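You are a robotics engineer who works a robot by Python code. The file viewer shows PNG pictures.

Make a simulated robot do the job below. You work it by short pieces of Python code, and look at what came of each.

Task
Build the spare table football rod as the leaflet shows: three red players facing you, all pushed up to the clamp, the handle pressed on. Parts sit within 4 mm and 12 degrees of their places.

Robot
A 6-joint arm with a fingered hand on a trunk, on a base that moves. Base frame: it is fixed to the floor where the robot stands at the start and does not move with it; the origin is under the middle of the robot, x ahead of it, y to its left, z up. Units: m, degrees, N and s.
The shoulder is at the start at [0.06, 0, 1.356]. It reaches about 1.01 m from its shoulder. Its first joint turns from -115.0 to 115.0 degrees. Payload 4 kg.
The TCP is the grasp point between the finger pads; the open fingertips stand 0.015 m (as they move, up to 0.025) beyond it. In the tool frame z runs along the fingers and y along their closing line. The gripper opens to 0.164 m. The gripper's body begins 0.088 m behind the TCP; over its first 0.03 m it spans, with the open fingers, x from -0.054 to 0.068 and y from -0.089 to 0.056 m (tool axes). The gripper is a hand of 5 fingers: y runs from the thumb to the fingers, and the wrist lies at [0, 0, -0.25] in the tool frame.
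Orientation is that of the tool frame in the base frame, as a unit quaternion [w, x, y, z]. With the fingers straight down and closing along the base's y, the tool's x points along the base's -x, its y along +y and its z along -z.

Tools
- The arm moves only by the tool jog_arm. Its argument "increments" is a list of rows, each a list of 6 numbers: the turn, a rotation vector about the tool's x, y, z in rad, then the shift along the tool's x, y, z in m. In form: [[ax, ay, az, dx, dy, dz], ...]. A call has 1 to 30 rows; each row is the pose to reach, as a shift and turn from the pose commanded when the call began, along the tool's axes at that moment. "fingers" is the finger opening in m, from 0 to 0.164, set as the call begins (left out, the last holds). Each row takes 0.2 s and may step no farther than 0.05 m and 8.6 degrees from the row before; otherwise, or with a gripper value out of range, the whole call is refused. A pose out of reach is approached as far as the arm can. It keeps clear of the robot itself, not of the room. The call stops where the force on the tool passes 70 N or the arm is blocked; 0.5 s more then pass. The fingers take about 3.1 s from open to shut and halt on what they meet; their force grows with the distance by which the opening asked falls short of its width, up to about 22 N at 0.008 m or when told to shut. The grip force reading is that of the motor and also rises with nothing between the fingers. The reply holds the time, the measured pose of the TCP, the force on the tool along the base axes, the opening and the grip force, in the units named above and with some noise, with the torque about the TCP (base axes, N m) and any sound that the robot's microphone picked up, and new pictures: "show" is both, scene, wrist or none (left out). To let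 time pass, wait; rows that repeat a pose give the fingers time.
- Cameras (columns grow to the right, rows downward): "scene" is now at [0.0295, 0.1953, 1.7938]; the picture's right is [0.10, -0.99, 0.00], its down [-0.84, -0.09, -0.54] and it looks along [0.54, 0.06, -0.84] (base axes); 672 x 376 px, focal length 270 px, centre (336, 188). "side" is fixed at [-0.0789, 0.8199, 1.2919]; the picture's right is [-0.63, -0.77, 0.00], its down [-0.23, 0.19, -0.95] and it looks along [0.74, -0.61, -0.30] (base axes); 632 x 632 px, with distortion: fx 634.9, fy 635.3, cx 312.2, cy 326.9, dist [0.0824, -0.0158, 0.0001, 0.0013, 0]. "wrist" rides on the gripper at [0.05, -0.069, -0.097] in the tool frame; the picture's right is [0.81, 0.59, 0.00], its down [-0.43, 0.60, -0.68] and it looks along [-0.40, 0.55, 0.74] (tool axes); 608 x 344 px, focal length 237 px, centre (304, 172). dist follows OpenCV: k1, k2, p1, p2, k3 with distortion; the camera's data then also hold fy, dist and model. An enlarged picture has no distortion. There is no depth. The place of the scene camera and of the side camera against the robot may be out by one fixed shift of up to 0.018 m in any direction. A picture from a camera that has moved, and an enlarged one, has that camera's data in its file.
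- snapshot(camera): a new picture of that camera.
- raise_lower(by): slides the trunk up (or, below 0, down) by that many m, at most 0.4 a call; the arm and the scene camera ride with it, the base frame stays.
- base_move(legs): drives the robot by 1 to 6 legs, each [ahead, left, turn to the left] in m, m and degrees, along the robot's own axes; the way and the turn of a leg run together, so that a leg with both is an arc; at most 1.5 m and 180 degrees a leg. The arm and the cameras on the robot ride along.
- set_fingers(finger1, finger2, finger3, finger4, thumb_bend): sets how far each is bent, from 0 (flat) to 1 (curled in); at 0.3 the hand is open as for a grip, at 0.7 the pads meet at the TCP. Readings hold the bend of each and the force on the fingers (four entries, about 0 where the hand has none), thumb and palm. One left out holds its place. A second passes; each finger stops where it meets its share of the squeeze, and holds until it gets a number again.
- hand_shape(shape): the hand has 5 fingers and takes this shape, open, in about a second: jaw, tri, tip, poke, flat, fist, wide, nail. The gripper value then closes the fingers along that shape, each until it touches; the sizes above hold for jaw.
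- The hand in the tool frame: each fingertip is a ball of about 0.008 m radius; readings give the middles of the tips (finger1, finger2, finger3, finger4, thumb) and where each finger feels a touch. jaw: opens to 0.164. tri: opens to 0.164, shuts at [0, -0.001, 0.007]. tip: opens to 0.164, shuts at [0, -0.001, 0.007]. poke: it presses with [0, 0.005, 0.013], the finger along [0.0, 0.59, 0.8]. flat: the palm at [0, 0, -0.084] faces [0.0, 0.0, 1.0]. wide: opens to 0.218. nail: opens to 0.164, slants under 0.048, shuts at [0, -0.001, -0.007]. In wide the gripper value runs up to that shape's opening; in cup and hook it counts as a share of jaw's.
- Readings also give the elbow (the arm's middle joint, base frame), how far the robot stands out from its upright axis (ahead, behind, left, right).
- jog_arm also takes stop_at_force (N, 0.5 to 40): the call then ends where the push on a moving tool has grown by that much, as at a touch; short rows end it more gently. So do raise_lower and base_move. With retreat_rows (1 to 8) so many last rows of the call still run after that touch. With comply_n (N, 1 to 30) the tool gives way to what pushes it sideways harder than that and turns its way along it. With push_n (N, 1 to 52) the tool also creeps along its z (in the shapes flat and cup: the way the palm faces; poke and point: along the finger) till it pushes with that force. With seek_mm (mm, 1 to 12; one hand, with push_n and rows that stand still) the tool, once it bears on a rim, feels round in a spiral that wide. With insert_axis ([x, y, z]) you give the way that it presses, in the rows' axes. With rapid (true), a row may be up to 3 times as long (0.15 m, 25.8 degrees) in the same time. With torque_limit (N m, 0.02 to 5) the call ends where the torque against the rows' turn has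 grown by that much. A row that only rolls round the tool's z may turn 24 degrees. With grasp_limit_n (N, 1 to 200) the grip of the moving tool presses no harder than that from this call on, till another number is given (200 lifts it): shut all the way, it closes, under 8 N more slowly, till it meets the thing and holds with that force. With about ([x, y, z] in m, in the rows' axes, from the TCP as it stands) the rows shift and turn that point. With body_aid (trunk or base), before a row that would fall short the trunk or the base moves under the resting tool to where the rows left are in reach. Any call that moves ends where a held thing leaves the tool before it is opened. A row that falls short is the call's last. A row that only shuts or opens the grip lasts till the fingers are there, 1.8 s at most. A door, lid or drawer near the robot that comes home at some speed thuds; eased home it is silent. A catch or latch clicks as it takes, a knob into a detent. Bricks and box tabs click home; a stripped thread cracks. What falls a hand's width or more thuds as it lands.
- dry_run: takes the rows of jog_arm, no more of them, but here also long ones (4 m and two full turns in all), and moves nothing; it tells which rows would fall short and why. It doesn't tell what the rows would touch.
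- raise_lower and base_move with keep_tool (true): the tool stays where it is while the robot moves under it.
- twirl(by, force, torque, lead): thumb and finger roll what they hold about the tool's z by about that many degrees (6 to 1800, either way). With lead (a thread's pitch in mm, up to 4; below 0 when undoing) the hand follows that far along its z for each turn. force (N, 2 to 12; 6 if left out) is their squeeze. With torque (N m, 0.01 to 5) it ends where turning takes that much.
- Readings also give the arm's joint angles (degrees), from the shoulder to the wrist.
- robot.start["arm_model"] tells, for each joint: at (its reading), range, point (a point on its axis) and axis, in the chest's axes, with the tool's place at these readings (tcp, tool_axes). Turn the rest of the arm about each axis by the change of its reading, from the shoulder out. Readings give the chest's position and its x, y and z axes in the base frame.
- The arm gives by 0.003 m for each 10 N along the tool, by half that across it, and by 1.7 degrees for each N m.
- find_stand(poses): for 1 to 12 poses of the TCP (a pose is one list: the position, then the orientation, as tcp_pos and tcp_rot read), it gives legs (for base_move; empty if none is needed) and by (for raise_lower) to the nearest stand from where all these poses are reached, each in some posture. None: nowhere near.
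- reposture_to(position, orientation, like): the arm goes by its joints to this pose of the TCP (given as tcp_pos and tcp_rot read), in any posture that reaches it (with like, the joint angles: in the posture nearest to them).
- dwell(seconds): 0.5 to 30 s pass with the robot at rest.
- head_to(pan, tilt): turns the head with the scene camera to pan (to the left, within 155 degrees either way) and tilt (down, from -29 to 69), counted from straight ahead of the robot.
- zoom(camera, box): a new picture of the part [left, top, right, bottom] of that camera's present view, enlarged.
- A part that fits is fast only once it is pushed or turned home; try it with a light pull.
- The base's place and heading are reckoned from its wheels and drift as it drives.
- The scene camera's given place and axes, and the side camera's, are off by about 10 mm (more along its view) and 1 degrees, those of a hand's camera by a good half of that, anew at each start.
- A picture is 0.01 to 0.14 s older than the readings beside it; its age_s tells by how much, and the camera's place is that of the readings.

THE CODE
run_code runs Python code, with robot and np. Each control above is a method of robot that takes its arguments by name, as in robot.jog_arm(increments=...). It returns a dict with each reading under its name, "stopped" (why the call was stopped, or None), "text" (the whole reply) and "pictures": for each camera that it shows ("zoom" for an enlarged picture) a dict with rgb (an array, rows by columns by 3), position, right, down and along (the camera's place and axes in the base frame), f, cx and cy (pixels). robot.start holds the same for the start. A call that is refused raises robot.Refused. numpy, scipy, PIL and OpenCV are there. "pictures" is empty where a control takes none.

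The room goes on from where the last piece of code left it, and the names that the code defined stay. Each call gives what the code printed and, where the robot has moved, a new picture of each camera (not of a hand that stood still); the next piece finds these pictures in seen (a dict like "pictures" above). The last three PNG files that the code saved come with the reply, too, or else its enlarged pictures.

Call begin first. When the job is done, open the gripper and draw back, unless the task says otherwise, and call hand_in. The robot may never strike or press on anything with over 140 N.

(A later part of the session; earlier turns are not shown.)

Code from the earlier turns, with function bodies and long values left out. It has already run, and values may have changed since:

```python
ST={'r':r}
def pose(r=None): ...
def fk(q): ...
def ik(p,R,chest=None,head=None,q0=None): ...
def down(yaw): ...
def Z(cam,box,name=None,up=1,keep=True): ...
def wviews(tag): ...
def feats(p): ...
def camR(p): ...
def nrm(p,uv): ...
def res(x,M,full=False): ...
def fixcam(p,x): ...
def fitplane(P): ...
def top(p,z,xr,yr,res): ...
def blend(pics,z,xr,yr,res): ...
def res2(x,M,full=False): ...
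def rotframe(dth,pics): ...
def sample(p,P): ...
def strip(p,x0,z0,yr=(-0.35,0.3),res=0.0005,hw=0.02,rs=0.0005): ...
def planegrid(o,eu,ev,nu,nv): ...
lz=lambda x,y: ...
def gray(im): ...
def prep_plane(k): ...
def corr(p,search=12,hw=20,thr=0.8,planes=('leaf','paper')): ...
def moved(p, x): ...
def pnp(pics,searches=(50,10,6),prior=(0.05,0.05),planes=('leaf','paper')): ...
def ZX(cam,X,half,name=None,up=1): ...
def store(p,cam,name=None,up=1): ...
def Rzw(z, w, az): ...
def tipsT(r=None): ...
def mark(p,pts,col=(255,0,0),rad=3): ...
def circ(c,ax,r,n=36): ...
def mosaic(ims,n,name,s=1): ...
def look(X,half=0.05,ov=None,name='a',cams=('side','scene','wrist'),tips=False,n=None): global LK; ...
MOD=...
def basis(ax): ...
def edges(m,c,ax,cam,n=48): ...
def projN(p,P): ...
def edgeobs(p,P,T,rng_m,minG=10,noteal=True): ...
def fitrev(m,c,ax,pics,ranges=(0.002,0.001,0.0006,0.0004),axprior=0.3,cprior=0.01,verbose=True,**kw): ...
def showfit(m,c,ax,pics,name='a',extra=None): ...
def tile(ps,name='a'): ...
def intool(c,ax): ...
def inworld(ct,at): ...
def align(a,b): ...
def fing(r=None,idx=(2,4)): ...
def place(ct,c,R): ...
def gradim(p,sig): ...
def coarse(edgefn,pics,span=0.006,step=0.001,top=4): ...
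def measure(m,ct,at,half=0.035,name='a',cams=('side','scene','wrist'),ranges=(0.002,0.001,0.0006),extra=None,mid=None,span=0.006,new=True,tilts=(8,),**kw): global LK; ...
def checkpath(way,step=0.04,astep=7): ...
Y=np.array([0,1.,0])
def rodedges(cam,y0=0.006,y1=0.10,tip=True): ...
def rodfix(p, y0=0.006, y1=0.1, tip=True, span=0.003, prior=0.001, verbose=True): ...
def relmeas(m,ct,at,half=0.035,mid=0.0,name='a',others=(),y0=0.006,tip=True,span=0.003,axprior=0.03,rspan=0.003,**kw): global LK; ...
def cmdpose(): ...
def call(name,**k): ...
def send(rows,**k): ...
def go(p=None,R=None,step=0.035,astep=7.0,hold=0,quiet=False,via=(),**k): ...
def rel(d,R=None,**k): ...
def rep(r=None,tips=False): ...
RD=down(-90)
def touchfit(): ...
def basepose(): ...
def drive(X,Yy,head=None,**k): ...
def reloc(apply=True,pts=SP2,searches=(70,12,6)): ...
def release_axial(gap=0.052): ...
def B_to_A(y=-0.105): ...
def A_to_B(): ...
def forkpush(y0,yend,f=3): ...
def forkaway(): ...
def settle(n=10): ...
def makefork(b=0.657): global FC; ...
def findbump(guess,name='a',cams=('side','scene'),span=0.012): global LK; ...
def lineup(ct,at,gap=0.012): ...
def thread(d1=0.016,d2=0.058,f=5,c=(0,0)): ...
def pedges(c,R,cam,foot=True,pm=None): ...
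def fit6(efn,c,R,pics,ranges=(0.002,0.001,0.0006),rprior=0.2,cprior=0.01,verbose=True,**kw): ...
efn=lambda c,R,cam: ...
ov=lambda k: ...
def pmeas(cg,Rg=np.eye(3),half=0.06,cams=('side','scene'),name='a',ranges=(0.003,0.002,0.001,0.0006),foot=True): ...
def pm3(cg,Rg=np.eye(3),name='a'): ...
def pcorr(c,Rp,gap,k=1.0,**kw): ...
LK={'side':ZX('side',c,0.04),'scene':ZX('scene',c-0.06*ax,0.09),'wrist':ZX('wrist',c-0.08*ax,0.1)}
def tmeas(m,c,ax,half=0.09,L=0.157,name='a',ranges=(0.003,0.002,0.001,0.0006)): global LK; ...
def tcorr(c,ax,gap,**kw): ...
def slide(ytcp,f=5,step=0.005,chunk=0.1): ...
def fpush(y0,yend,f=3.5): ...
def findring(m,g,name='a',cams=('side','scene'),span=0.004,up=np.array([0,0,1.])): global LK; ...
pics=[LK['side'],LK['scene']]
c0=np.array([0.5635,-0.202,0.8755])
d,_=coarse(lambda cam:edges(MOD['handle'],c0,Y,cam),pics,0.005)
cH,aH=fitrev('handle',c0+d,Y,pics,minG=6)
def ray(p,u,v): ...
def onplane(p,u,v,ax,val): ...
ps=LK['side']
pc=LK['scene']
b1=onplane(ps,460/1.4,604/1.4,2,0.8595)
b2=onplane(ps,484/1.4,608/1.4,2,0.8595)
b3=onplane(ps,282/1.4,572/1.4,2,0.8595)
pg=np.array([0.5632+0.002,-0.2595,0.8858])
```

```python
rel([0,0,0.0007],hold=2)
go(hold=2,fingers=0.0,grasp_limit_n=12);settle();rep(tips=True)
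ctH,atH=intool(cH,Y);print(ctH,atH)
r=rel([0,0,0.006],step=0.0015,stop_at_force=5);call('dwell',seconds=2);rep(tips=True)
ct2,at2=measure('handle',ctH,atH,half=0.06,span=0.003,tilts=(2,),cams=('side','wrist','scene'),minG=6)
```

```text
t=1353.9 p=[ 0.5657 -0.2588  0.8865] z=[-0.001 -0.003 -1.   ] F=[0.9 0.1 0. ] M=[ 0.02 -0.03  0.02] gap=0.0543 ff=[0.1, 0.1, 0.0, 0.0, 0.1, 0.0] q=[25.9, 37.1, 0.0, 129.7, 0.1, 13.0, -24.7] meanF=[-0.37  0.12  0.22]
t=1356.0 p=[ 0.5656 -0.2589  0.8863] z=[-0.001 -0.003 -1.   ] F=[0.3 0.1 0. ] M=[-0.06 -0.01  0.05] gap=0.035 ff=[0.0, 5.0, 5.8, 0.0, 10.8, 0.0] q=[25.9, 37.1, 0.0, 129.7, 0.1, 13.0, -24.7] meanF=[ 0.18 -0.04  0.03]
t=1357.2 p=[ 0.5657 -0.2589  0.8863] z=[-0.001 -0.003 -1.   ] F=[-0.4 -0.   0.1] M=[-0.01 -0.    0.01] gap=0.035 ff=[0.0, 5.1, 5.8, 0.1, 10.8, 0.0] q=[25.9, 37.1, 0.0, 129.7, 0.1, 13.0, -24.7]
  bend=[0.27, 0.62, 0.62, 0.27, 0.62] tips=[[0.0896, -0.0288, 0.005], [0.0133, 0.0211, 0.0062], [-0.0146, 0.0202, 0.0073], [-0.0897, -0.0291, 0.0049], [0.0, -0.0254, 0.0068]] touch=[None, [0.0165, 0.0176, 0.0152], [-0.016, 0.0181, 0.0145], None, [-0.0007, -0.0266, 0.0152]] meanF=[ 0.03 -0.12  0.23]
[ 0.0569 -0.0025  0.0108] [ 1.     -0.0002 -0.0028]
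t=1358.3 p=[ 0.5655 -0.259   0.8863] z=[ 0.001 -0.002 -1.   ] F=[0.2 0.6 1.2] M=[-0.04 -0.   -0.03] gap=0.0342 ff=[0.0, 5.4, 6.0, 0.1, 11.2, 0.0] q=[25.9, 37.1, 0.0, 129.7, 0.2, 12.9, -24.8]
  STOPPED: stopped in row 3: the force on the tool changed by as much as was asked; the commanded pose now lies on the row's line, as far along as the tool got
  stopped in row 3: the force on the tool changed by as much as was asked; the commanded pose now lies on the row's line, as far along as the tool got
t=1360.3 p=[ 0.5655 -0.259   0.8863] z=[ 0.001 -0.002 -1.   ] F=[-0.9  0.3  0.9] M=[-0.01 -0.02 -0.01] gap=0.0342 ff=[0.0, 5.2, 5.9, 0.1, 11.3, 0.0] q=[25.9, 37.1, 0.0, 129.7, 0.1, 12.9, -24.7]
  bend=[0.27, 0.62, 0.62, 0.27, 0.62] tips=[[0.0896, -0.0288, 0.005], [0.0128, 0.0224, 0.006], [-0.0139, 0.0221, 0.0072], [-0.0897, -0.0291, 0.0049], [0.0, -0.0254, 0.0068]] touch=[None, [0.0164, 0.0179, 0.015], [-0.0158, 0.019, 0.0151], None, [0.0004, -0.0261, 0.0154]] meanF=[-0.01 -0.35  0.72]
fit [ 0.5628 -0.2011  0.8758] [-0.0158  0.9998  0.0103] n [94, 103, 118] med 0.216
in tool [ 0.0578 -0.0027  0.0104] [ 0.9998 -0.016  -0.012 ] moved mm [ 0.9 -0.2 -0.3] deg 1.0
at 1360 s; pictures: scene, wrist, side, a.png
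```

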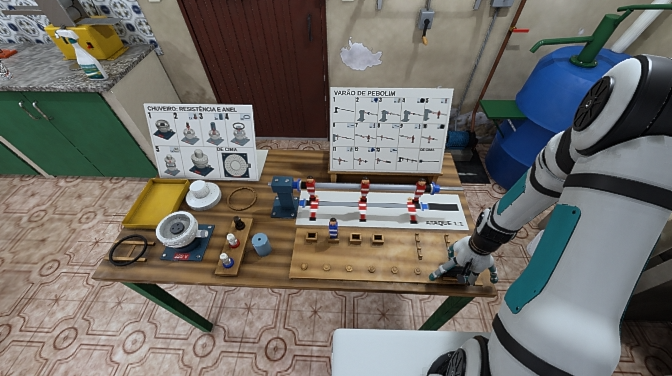

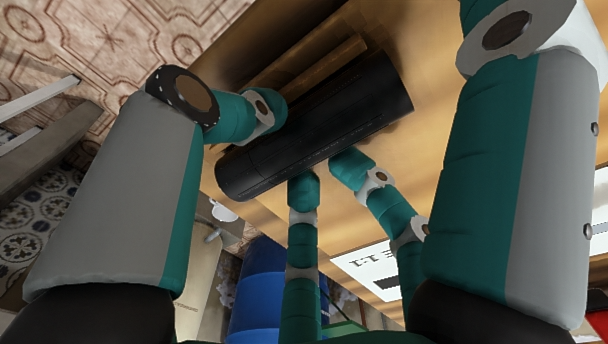

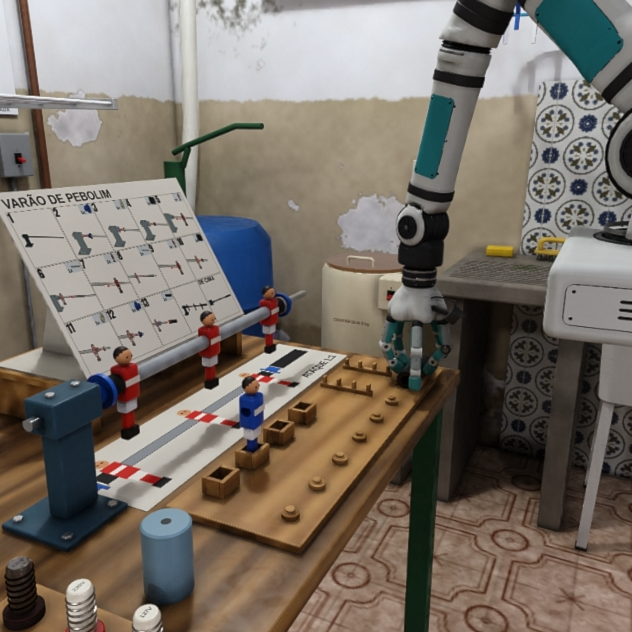

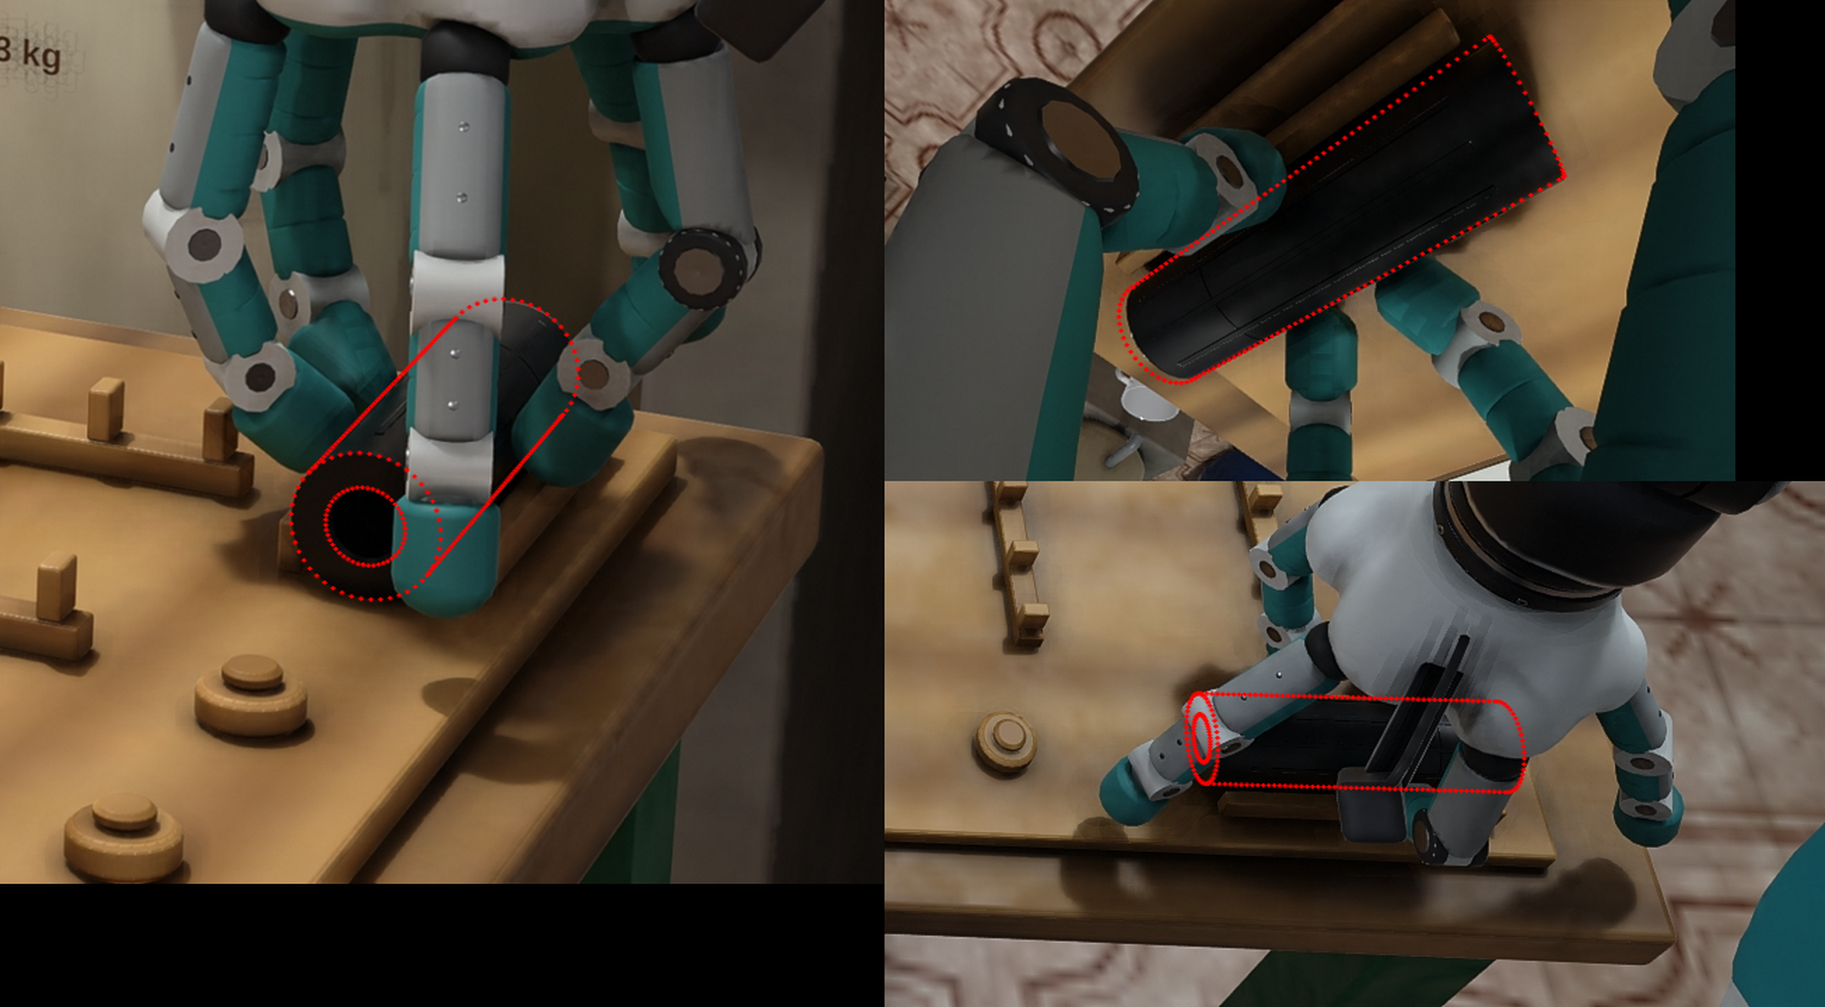

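```python
go(hold=2,fingers=0.05);settle()
p=cmdpose()[0];print(p,pose()[0])
go([0.5652,-0.2595,0.8878],RD,hold=2)
go(hold=2,fingers=0.0,grasp_limit_n=10);settle();rep(tips=True)
```

```text
t=1361.7 p=[ 0.5656 -0.2599  0.8873] z=[-0.001 -0.003 -1.   ] F=[-0.8 -0.4 -0.7] M=[-0.02 -0.04 -0.01] gap=0.0504 ff=[0.0, 0.0, 0.1, 0.0, 0.0, 0.0] q=[25.9, 37.0, 0.0, 129.8, 0.1, 12.9, -24.8] meanF=[ 0.24 -0.33 -0.01]
[ 0.5655 -0.2592  0.8865] [ 0.5656 -0.2599  0.8873]
t=1363.5 p=[ 0.5656 -0.2597  0.8873] z=[-0.004  0.007 -1.   ] F=[ 0.2 -0.2 -0.3] M=[ 0.03 -0.    0.  ] gap=0.0504 ff=[0.0, 0.0, 0.1, 0.0, 0.0, 0.0] q=[26.2, 36.8, 0.0, 129.7, 1.8, 13.6, -26.7] meanF=[-0.09 -0.09  0.3 ]
t=1365.6 p=[ 0.5656 -0.2597  0.8872] z=[-0.004  0.007 -1.   ] F=[-0.2 -0.8 -0.6] M=[-0.   -0.01 -0.01] gap=0.0312 ff=[0.1, 4.2, 3.4, 0.0, 8.3, 0.0] q=[26.2, 36.8, 0.0, 129.7, 1.8, 13.6, -26.7] meanF=[ 0.09 -0.1   0.38]
t=1368.0 p=[ 0.5656 -0.2597  0.8872] z=[-0.004  0.007 -1.   ] F=[ 0.3 -0.4  1.3] M=[-0.01 -0.    0.01] gap=0.032 ff=[0.0, 4.5, 4.2, 0.0, 9.6, 0.0] q=[26.2, 36.8, 0.0, 129.7, 1.7, 13.5, -26.6]
  bend=[0.27, 0.64, 0.64, 0.27, 0.62] tips=[[0.0892, -0.0289, 0.0048], [0.0123, 0.0171, 0.0062], [-0.0121, 0.0171, 0.0047], [-0.0892, -0.0292, 0.0049], [0.0004, -0.0219, 0.0063]] touch=[None, [0.0125, 0.0114, 0.0085], [-0.0119, 0.0117, 0.0078], None, [0.0001, -0.0173, 0.0068]] meanF=[0.34 0.06 0.01]
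at 1368 s; pictures: scene, wrist, side
```

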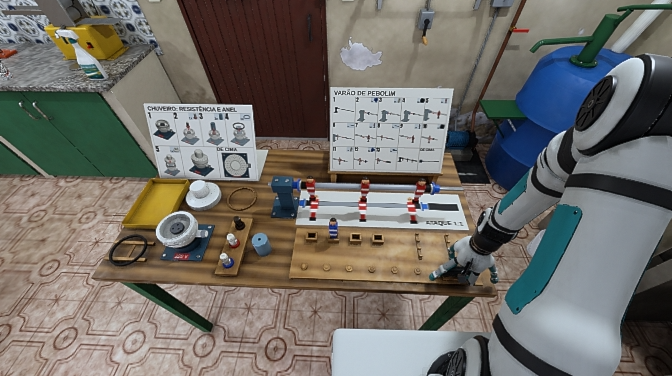

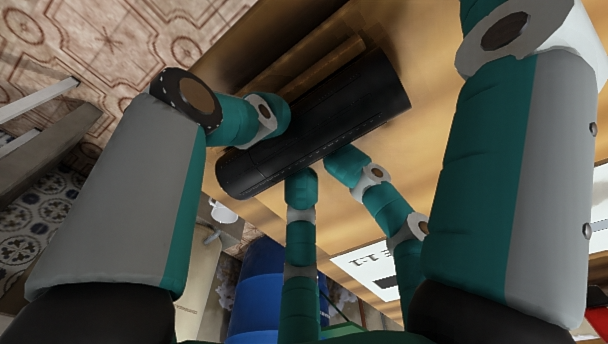

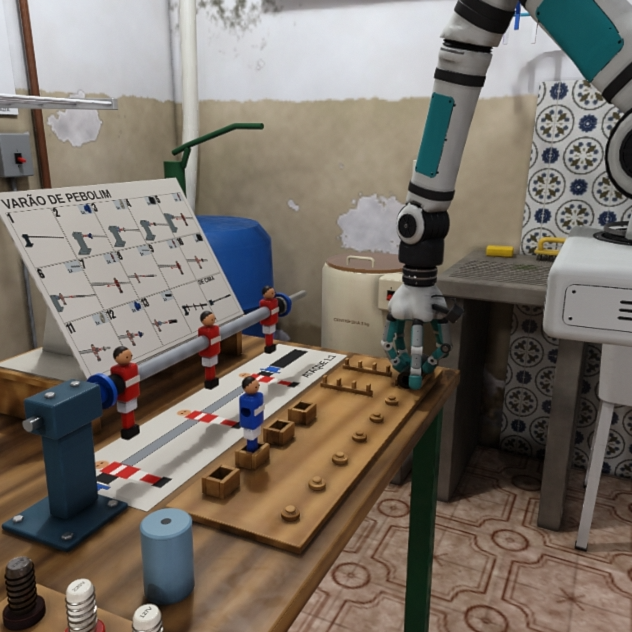

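```python
ctH,atH=intool(cH,Y);print(ctH,atH)
r=rel([0,0,0.007],step=0.0015,stop_at_force=5);call('dwell',seconds=1);rep(tips=True)
ct2,at2=measure('handle',ctH,atH,half=0.06,span=0.003,tilts=(2,),cams=('side','wrist','scene'),minG=6)
call('dwell',seconds=8);rep(tips=True)
ct3_,at3_=measure('handle',ct2,at2,half=0.06,span=0.002,tilts=(2,),cams=('side','wrist','scene'),minG=6)
```

```text
[ 0.0576 -0.0024  0.0122] [ 1.     -0.0002  0.0068]
t=1369.4 p=[ 0.565  -0.2607  0.8942] z=[-0.004  0.007 -1.   ] F=[-0.7 -0.2 -0.3] M=[-0.01  0.03  0.03] gap=0.0317 ff=[0.0, 4.3, 3.8, 0.0, 9.5, 0.0] q=[26.3, 35.7, 0.0, 130.1, 1.7, 14.3, -26.7]
t=1370.4 p=[ 0.565  -0.2607  0.8941] z=[-0.004  0.007 -1.   ] F=[-0.2  0.4  0.2] M=[-0.02 -0.   -0.02] gap=0.0316 ff=[0.0, 4.5, 3.8, 0.0, 9.5, 0.1] q=[26.3, 35.7, 0.0, 130.0, 1.7, 14.3, -26.7]
  bend=[0.27, 0.64, 0.64, 0.27, 0.62] tips=[[0.0892, -0.0289, 0.0048], [0.0131, 0.0175, 0.0061], [-0.013, 0.0175, 0.0047], [-0.0892, -0.0292, 0.0049], [-0.0003, -0.0224, 0.0054]] touch=[None, [0.0131, 0.0117, 0.0079], [-0.0131, 0.0123, 0.0081], None, [0.0001, -0.0172, 0.0069]] meanF=[ 0.12 -0.18 -0.62]
fit [ 0.5611 -0.2026  0.8823] [-0.0194  0.9994  0.0287] n [83, 98, 113] med 0.188
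in tool [ 0.058  -0.0038  0.0122] [ 0.9996 -0.0198 -0.0218] moved mm [ 0.5 -1.4 -0. ] deg 2.0
t=1378.4 p=[ 0.565  -0.2607  0.8941] z=[-0.004  0.007 -1.   ] F=[-0.7 -0.1 -1.1] M=[ 0.01 -0.   -0.03] gap=0.0307 ff=[0.0, 5.1, 4.2, 0.0, 10.4, 0.0] q=[26.3, 35.7, 0.0, 130.0, 1.7, 14.3, -26.7]
  bend=[0.27, 0.64, 0.63, 0.27, 0.62] tips=[[0.0892, -0.0289, 0.0048], [0.0131, 0.0175, 0.0061], [-0.0118, 0.0184, 0.0065], [-0.0892, -0.0292, 0.0049], [-0.0003, -0.0224, 0.0054]] touch=[None, [0.0124, 0.0116, 0.0086], [-0.0138, 0.0127, 0.01], None, [0.0002, -0.0161, 0.0072]] meanF=[-0.06  0.08 -0.63]
fit [ 0.5613 -0.2023  0.8834] [-0.0269  0.9982  0.0541] n [85, 102, 99] med 0.145
in tool [ 0.0583 -0.0037  0.0111] [ 0.9985 -0.0273 -0.0472] moved mm [ 0.3  0.1 -1.1] deg 1.5
at 1378 s; pictures: scene, wrist, side, a.png
```

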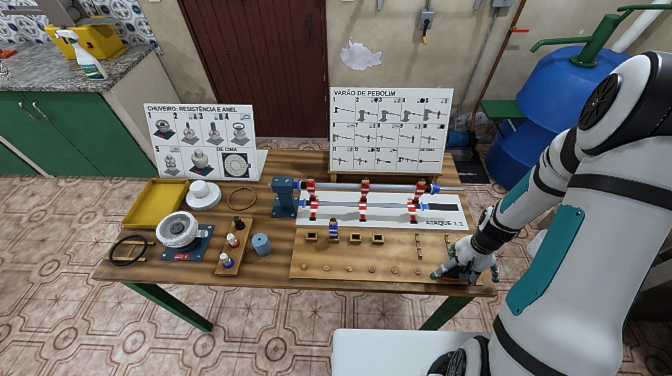

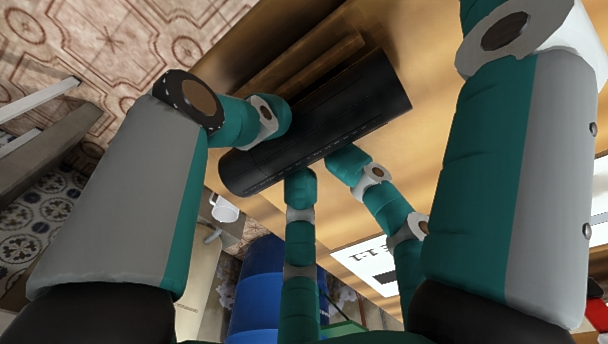

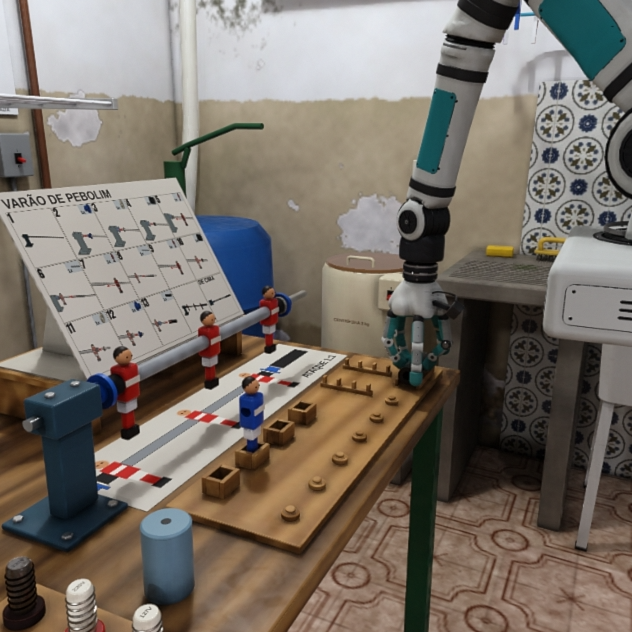

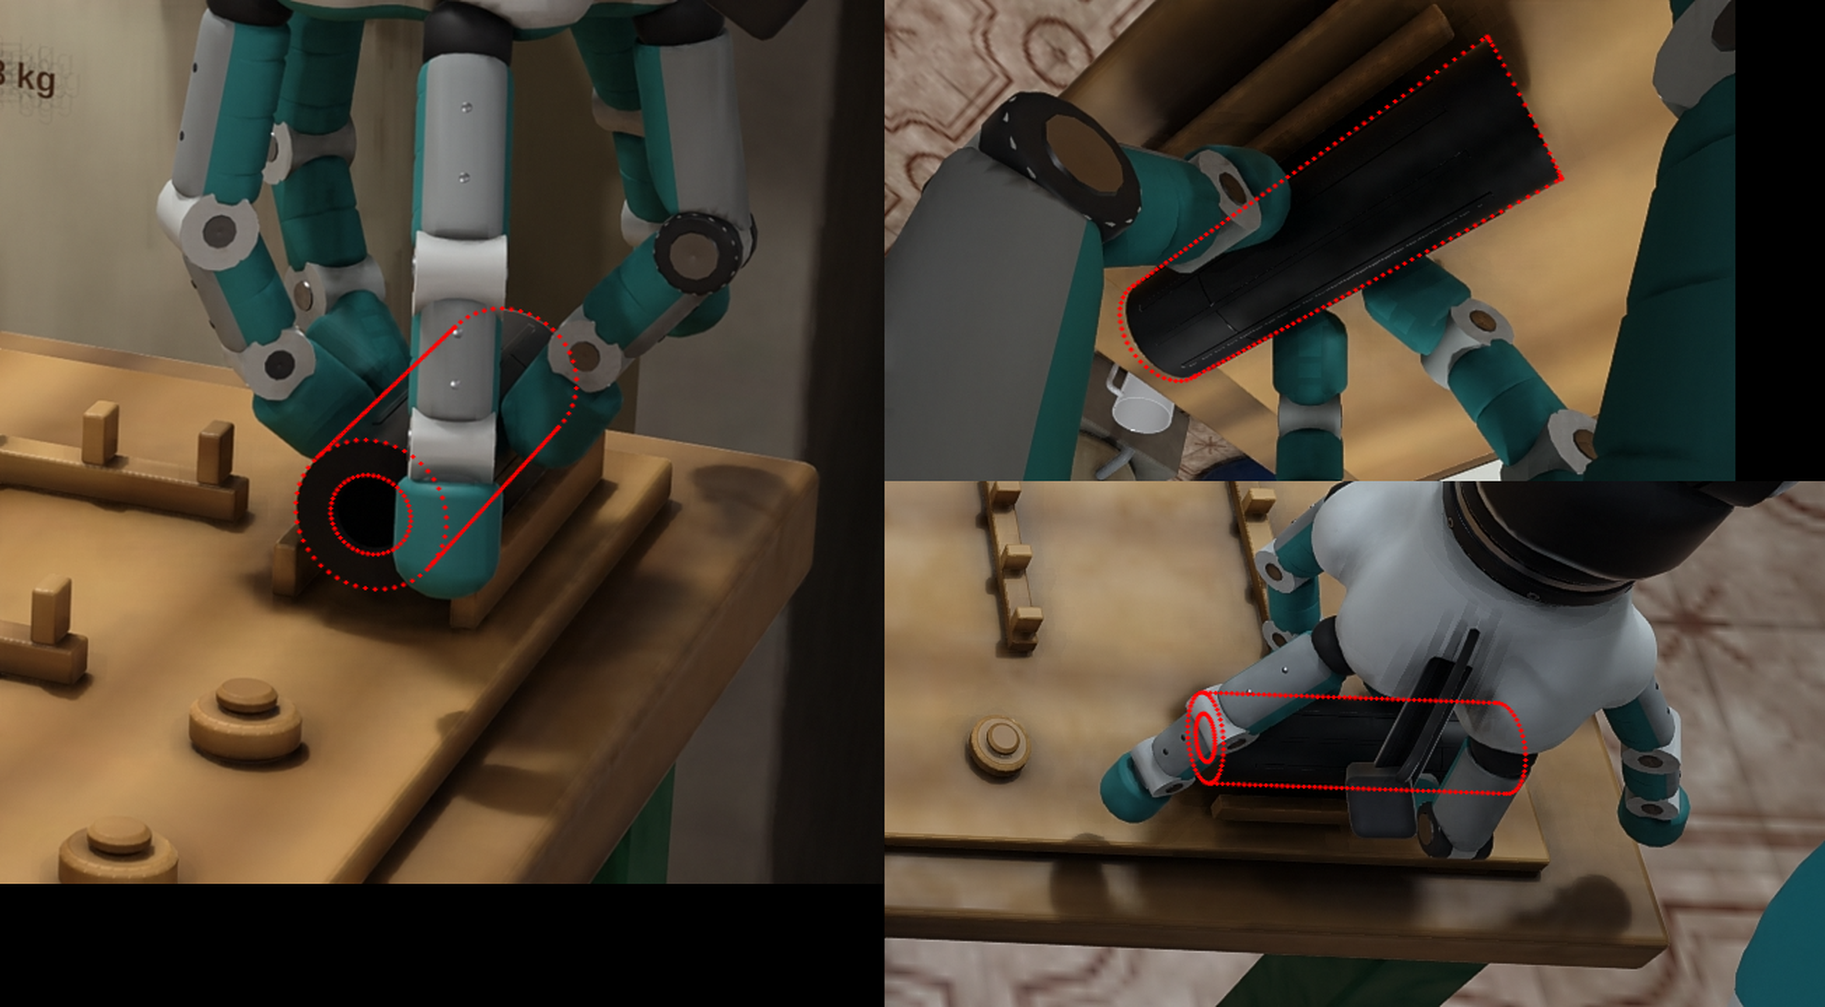

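```python
rel([0,0,0.03],step=0.01)
pd=np.array([0.622,-0.077,0.8878])
go(pd+[0,0,0.036],RD,step=0.02)
go(pd+[0,0,0.010],RD,step=0.008,stop_at_force=3)
r=go(pd+[0,0,-0.004],RD,step=0.001,stop_at_force=2.5)
rep(tips=True)
c,ax=inworld(ct3_,at3_)
look(c-0.055*ax,0.07)
```

```text
t=1379.6 p=[ 0.5655 -0.2585  0.9251] z=[-0.003  0.008 -1.   ] F=[-0.2 -0.1 -0.2] M=[0.01 0.02 0.03] gap=0.0307 ff=[0.0, 4.6, 4.3, 0.0, 9.7, 0.0] q=[26.2, 30.4, 0.0, 131.5, 1.4, 18.1, -26.3]
t=1382.5 p=[ 0.6213 -0.077   0.924 ] z=[ 0.004  0.005 -1.   ] F=[ 0.8 -0.8  0.1] M=[-0.02 -0.01 -0.01] gap=0.0309 ff=[0.1, 4.4, 4.0, 0.0, 9.2, 0.0] q=[-2.3, 32.0, 0.0, 128.0, 0.6, 19.4, 3.0]
t=1384.0 p=[ 0.621  -0.0776  0.8979] z=[ 0.004  0.005 -1.   ] F=[-0.3  0.4 -0.8] M=[0.01 0.   0.03] gap=0.0309 ff=[0.0, 4.3, 3.9, 0.0, 9.2, 0.1] q=[-2.3, 36.3, 0.0, 126.8, 0.7, 16.3, 2.9]
t=1386.8 p=[ 0.6215 -0.0777  0.8888] z=[ 0.005  0.003 -1.   ] F=[ 0.2  0.4 -0.2] M=[-0.01 -0.02 -0.01] gap=0.0306 ff=[0.0, 3.9, 4.6, 0.0, 9.0, 0.0] q=[-2.2, 37.9, 0.0, 126.3, 0.7, 15.3, 2.9]
  STOPPED: stopped in row 12: the force on the tool changed by as much as was asked; the commanded pose now lies on the row's line, as far along as the tool got
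  stopped in row 12: the force on the tool changed by as much as was asked; the commanded pose now lies on the row's line, as far along as the tool got
t=1386.8 p=[ 0.6215 -0.0777  0.8888] z=[ 0.005  0.003 -1.   ] F=[ 0.2  0.4 -0.2] M=[-0.01 -0.02 -0.01] gap=0.0306 ff=[0.0, 3.9, 4.6, 0.0, 9.0, 0.0] q=[-2.2, 37.9, 0.0, 126.3, 0.7, 15.3, 2.9]
  STOPPED: stopped in row 12: the force on the tool changed by as much as was asked; the commanded pose now lies on the row's line, as far along as the tool got
  bend=[0.27, 0.63, 0.63, 0.27, 0.62] tips=[[0.0892, -0.0289, 0.0048], [0.0136, 0.0181, 0.0059], [-0.0118, 0.0184, 0.0065], [-0.0892, -0.0292, 0.0049], [0.0002, -0.0215, 0.0055]] touch=[None, [0.0133, 0.0121, 0.008], [-0.0126, 0.0121, 0.0099], None, [0.0001, -0.0165, 0.0072]]
  stopped in row 12: the force on the tool changed by as much as was asked; the commanded pose now lies on the row's line, as far along as the tool got
at 1387 s; pictures: scene, wrist, side, a.png
```

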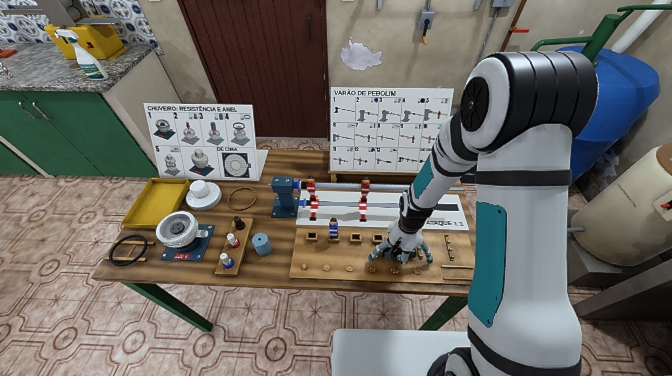

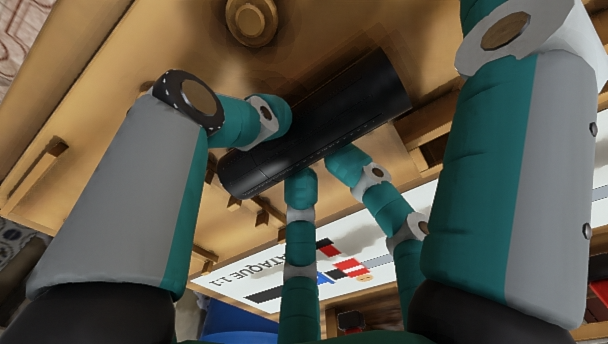

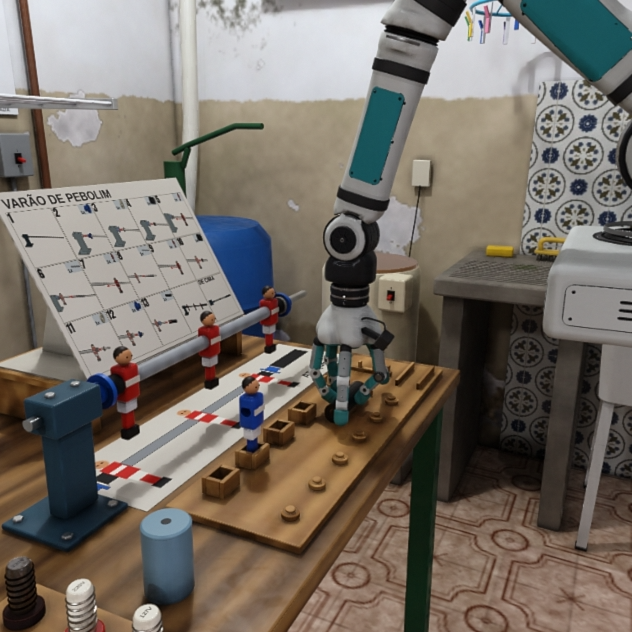

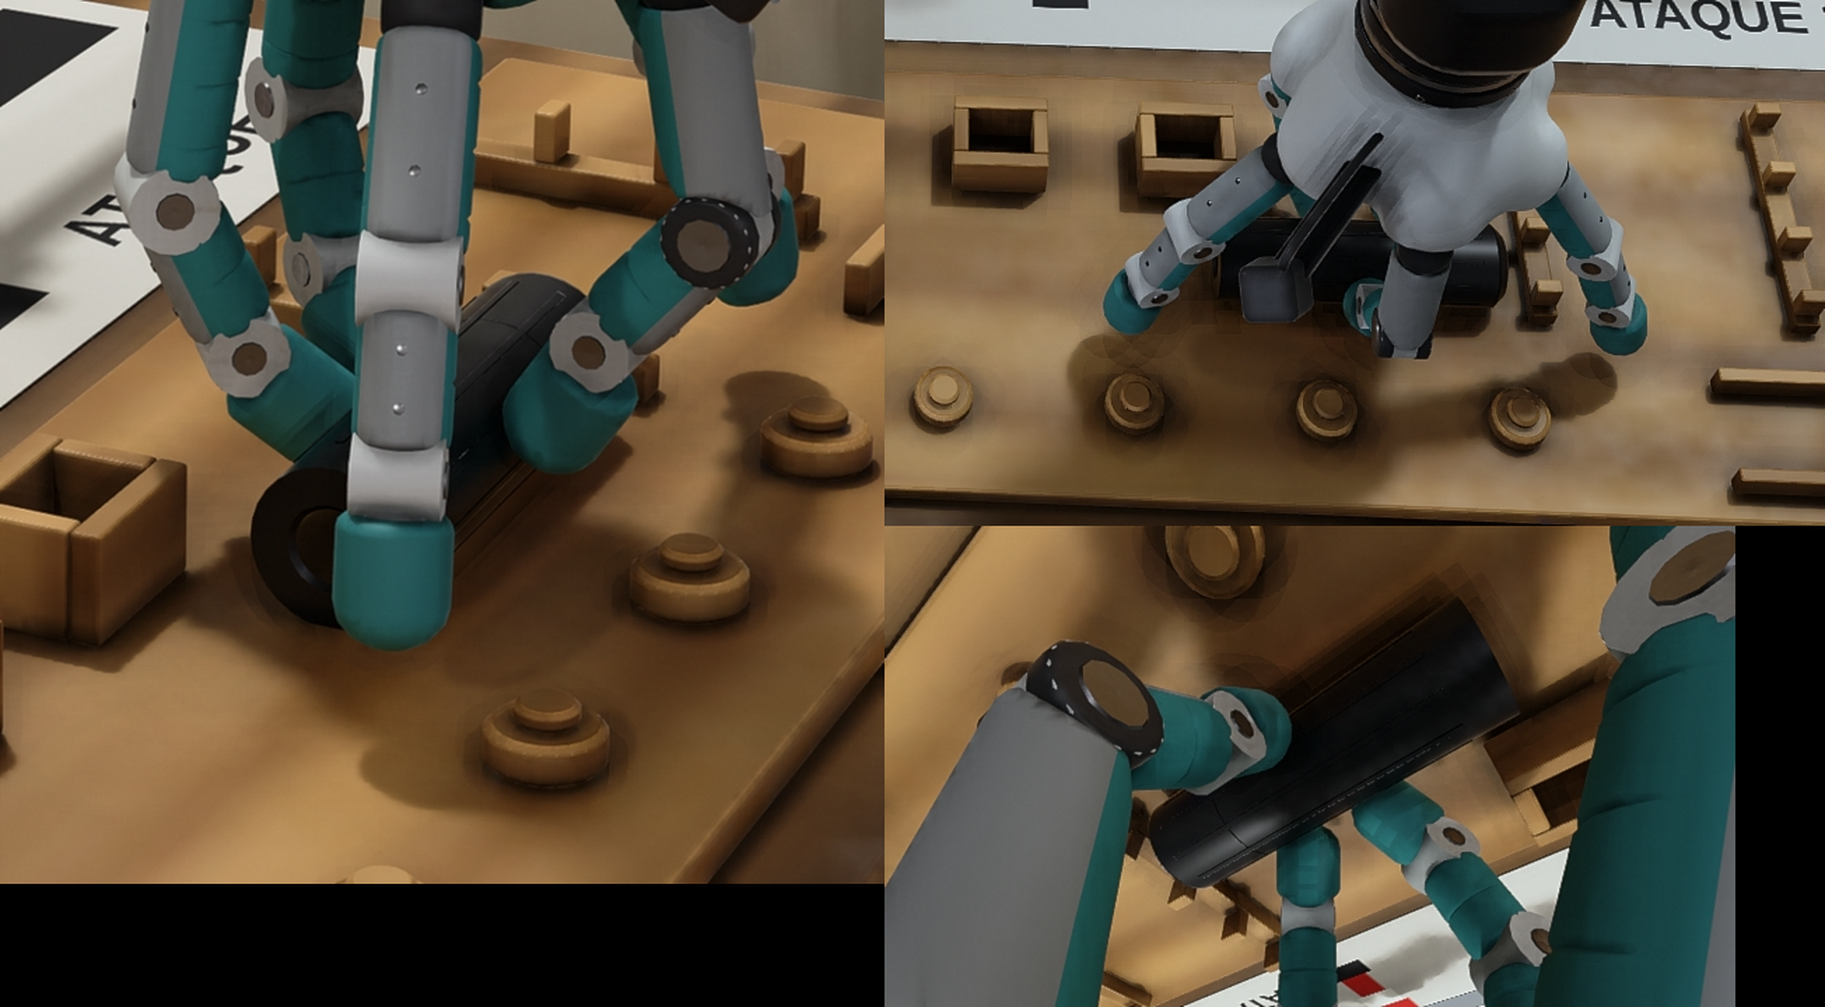

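```python
import inspect
rep(tips=True)
```

```text
t=1386.8 p=[ 0.6215 -0.0777  0.8888] z=[ 0.005  0.003 -1.   ] F=[ 0.2  0.4 -0.2] M=[-0.01 -0.02 -0.01] gap=0.0306 ff=[0.0, 3.9, 4.6, 0.0, 9.0, 0.0] q=[-2.2, 37.9, 0.0, 126.3, 0.7, 15.3, 2.9]
  STOPPED: stopped in row 12: the force on the tool changed by as much as was asked; the commanded pose now lies on the row's line, as far along as the tool got
  bend=[0.27, 0.63, 0.63, 0.27, 0.62] tips=[[0.0892, -0.0289, 0.0048], [0.0136, 0.0181, 0.0059], [-0.0118, 0.0184, 0.0065], [-0.0892, -0.0292, 0.0049], [0.0002, -0.0215, 0.0055]] touch=[None, [0.0133, 0.0121, 0.008], [-0.0126, 0.0121, 0.0099], None, [0.0001, -0.0165, 0.0072]]
  stopped in row 12: the force on the tool changed by as much as was asked; the commanded pose now lies on the row's line, as far along as the tool got
at 1387 s; pictures: none, as the robot has not moved
```

```python
print(ct3_,at3_)
c,ax=inworld(ct3_,at3_);print(c,ax)
ct4_,at4_=measure('handle',ct3_,at3_,half=0.08,minG=6)
print(inworld(ct4_,at4_))
print(MOD['handle'])
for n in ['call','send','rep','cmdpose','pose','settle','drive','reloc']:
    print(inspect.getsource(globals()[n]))
```

```text
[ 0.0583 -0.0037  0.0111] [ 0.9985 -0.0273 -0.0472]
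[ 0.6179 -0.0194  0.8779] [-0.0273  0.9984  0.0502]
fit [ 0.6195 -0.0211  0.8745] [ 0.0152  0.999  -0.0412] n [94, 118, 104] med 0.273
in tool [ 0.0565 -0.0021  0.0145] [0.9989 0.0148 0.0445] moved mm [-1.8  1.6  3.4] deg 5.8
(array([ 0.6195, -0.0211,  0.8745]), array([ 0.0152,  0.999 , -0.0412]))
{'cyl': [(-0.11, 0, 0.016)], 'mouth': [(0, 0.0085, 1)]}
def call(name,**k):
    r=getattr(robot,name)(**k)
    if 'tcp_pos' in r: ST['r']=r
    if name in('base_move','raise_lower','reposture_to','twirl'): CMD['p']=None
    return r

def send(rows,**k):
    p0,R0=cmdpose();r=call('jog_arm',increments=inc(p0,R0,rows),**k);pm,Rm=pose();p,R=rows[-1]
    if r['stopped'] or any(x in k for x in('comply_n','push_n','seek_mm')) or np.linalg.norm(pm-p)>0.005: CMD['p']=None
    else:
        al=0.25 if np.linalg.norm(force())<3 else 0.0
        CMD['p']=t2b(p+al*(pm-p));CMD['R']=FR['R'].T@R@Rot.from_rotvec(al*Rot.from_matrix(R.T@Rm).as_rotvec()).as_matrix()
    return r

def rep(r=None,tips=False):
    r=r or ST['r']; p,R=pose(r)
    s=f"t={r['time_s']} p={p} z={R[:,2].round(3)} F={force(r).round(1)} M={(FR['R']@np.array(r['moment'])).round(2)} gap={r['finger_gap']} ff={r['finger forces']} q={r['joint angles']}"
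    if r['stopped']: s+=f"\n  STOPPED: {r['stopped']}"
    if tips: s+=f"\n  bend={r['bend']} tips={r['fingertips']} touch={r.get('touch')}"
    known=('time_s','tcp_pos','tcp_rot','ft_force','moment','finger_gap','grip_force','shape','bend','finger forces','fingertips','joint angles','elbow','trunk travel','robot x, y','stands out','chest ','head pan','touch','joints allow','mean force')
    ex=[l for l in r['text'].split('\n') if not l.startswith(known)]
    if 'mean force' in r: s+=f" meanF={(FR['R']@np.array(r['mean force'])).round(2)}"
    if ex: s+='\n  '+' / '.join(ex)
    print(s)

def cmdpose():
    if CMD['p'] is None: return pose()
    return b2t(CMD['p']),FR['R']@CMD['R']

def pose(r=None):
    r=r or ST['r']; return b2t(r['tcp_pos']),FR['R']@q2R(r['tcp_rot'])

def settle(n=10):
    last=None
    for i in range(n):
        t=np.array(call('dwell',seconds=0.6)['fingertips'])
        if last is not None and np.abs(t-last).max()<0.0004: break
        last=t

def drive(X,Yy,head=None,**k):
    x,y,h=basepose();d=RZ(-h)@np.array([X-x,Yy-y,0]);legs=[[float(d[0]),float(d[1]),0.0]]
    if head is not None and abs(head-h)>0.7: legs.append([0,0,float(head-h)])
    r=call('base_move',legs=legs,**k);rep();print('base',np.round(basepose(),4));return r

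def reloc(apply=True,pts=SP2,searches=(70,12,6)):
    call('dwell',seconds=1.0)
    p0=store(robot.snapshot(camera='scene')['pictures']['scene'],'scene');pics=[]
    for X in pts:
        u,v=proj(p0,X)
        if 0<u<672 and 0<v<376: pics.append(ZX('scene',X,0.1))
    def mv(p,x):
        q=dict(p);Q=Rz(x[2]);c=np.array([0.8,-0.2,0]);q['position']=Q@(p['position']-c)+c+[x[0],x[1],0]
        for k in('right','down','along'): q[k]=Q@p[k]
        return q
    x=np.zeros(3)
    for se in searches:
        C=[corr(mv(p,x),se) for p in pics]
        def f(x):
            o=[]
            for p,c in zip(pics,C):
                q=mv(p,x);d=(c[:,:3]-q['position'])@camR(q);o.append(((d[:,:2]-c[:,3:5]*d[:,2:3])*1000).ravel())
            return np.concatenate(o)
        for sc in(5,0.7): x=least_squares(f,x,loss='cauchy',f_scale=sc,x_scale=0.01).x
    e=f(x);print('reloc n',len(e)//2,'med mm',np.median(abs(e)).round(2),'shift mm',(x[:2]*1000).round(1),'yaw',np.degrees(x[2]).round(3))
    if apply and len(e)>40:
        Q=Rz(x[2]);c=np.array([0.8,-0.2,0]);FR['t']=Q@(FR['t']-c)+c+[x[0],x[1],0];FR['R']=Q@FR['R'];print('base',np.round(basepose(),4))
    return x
at 1387 s; pictures: a.png
```

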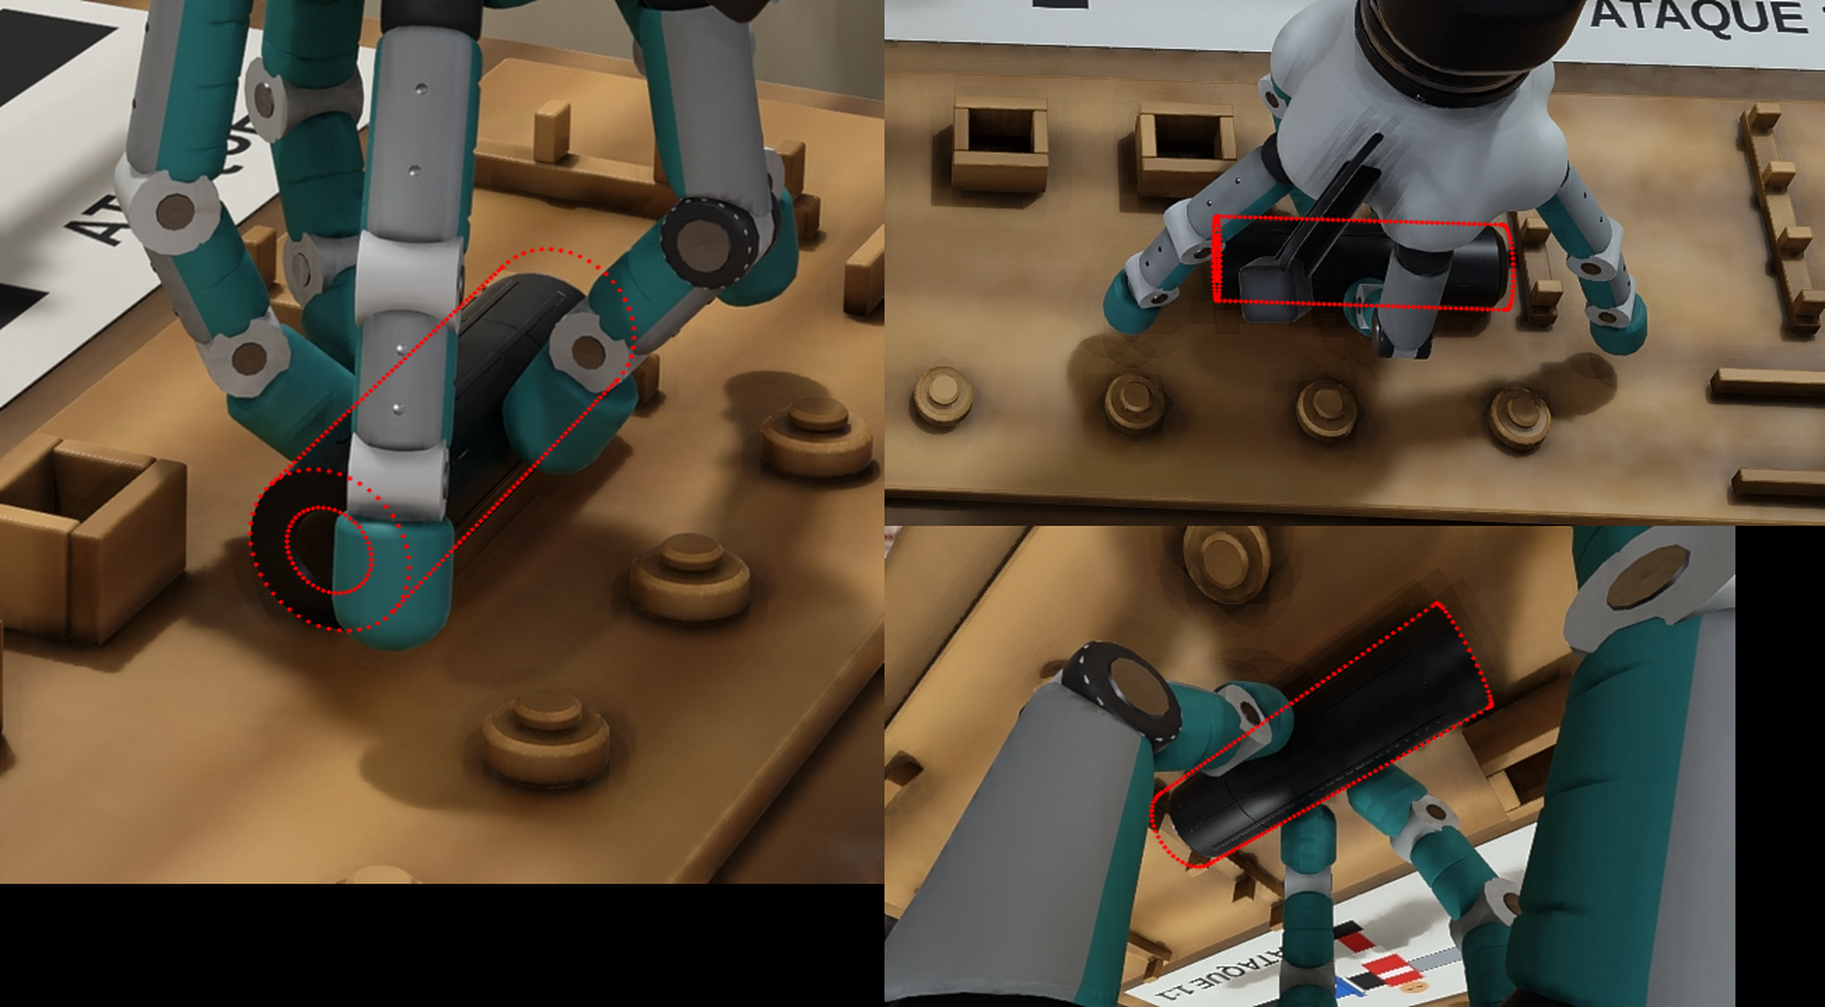

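```python
go(hold=4,fingers=0.042);call('dwell',seconds=0.8);rep(tips=True)
look(np.array([0.619,-0.075,0.8755]),0.08,name='a')
c,ax=fitrev('handle',np.array([0.619,-0.021,0.8755]),Y.copy(),list(LK.values()),ranges=(0.002,0.001,0.0006),minG=6)
showfit('handle',c,ax,list(LK.values()),'a');print(c,ax)
```

```text
t=1388.8 p=[ 0.6217 -0.0772  0.8884] z=[ 0.005  0.003 -1.   ] F=[ 0.2 -0.5  0. ] M=[0.   0.   0.01] gap=0.043 ff=[0.0, 0.0, 0.0, 0.0, 0.0, 0.1] q=[-2.3, 37.9, 0.0, 126.3, 0.7, 15.3, 2.8] meanF=[0.13 0.02 0.4 ]
t=1389.7 p=[ 0.6216 -0.0772  0.8884] z=[ 0.005  0.003 -1.   ] F=[ 0.   0.1 -1. ] M=[-0.01 -0.02 -0.01] gap=0.043 ff=[0.0, 0.1, 0.1, 0.1, 0.0, 0.1] q=[-2.3, 37.9, 0.0, 126.3, 0.7, 15.3, 2.8]
  bend=[0.0, 0.6, 0.6, 0.08, 0.59] tips=[[0.1129, -0.0372, -0.0107], [0.0169, 0.0239, 0.0055], [-0.0173, 0.0229, 0.0062], [-0.1091, -0.0346, -0.0071], [0.0004, -0.0288, 0.0059]] touch=None meanF=[-0.13  0.23  0.08]
fit [ 0.6203 -0.0202  0.8747] [-0.0084  0.9999 -0.0069] n [98, 106, 133] med 0.16
[ 0.6203 -0.0202  0.8747] [-0.0084  0.9999 -0.0069]
at 1390 s; pictures: scene, wrist, side, a.png
```

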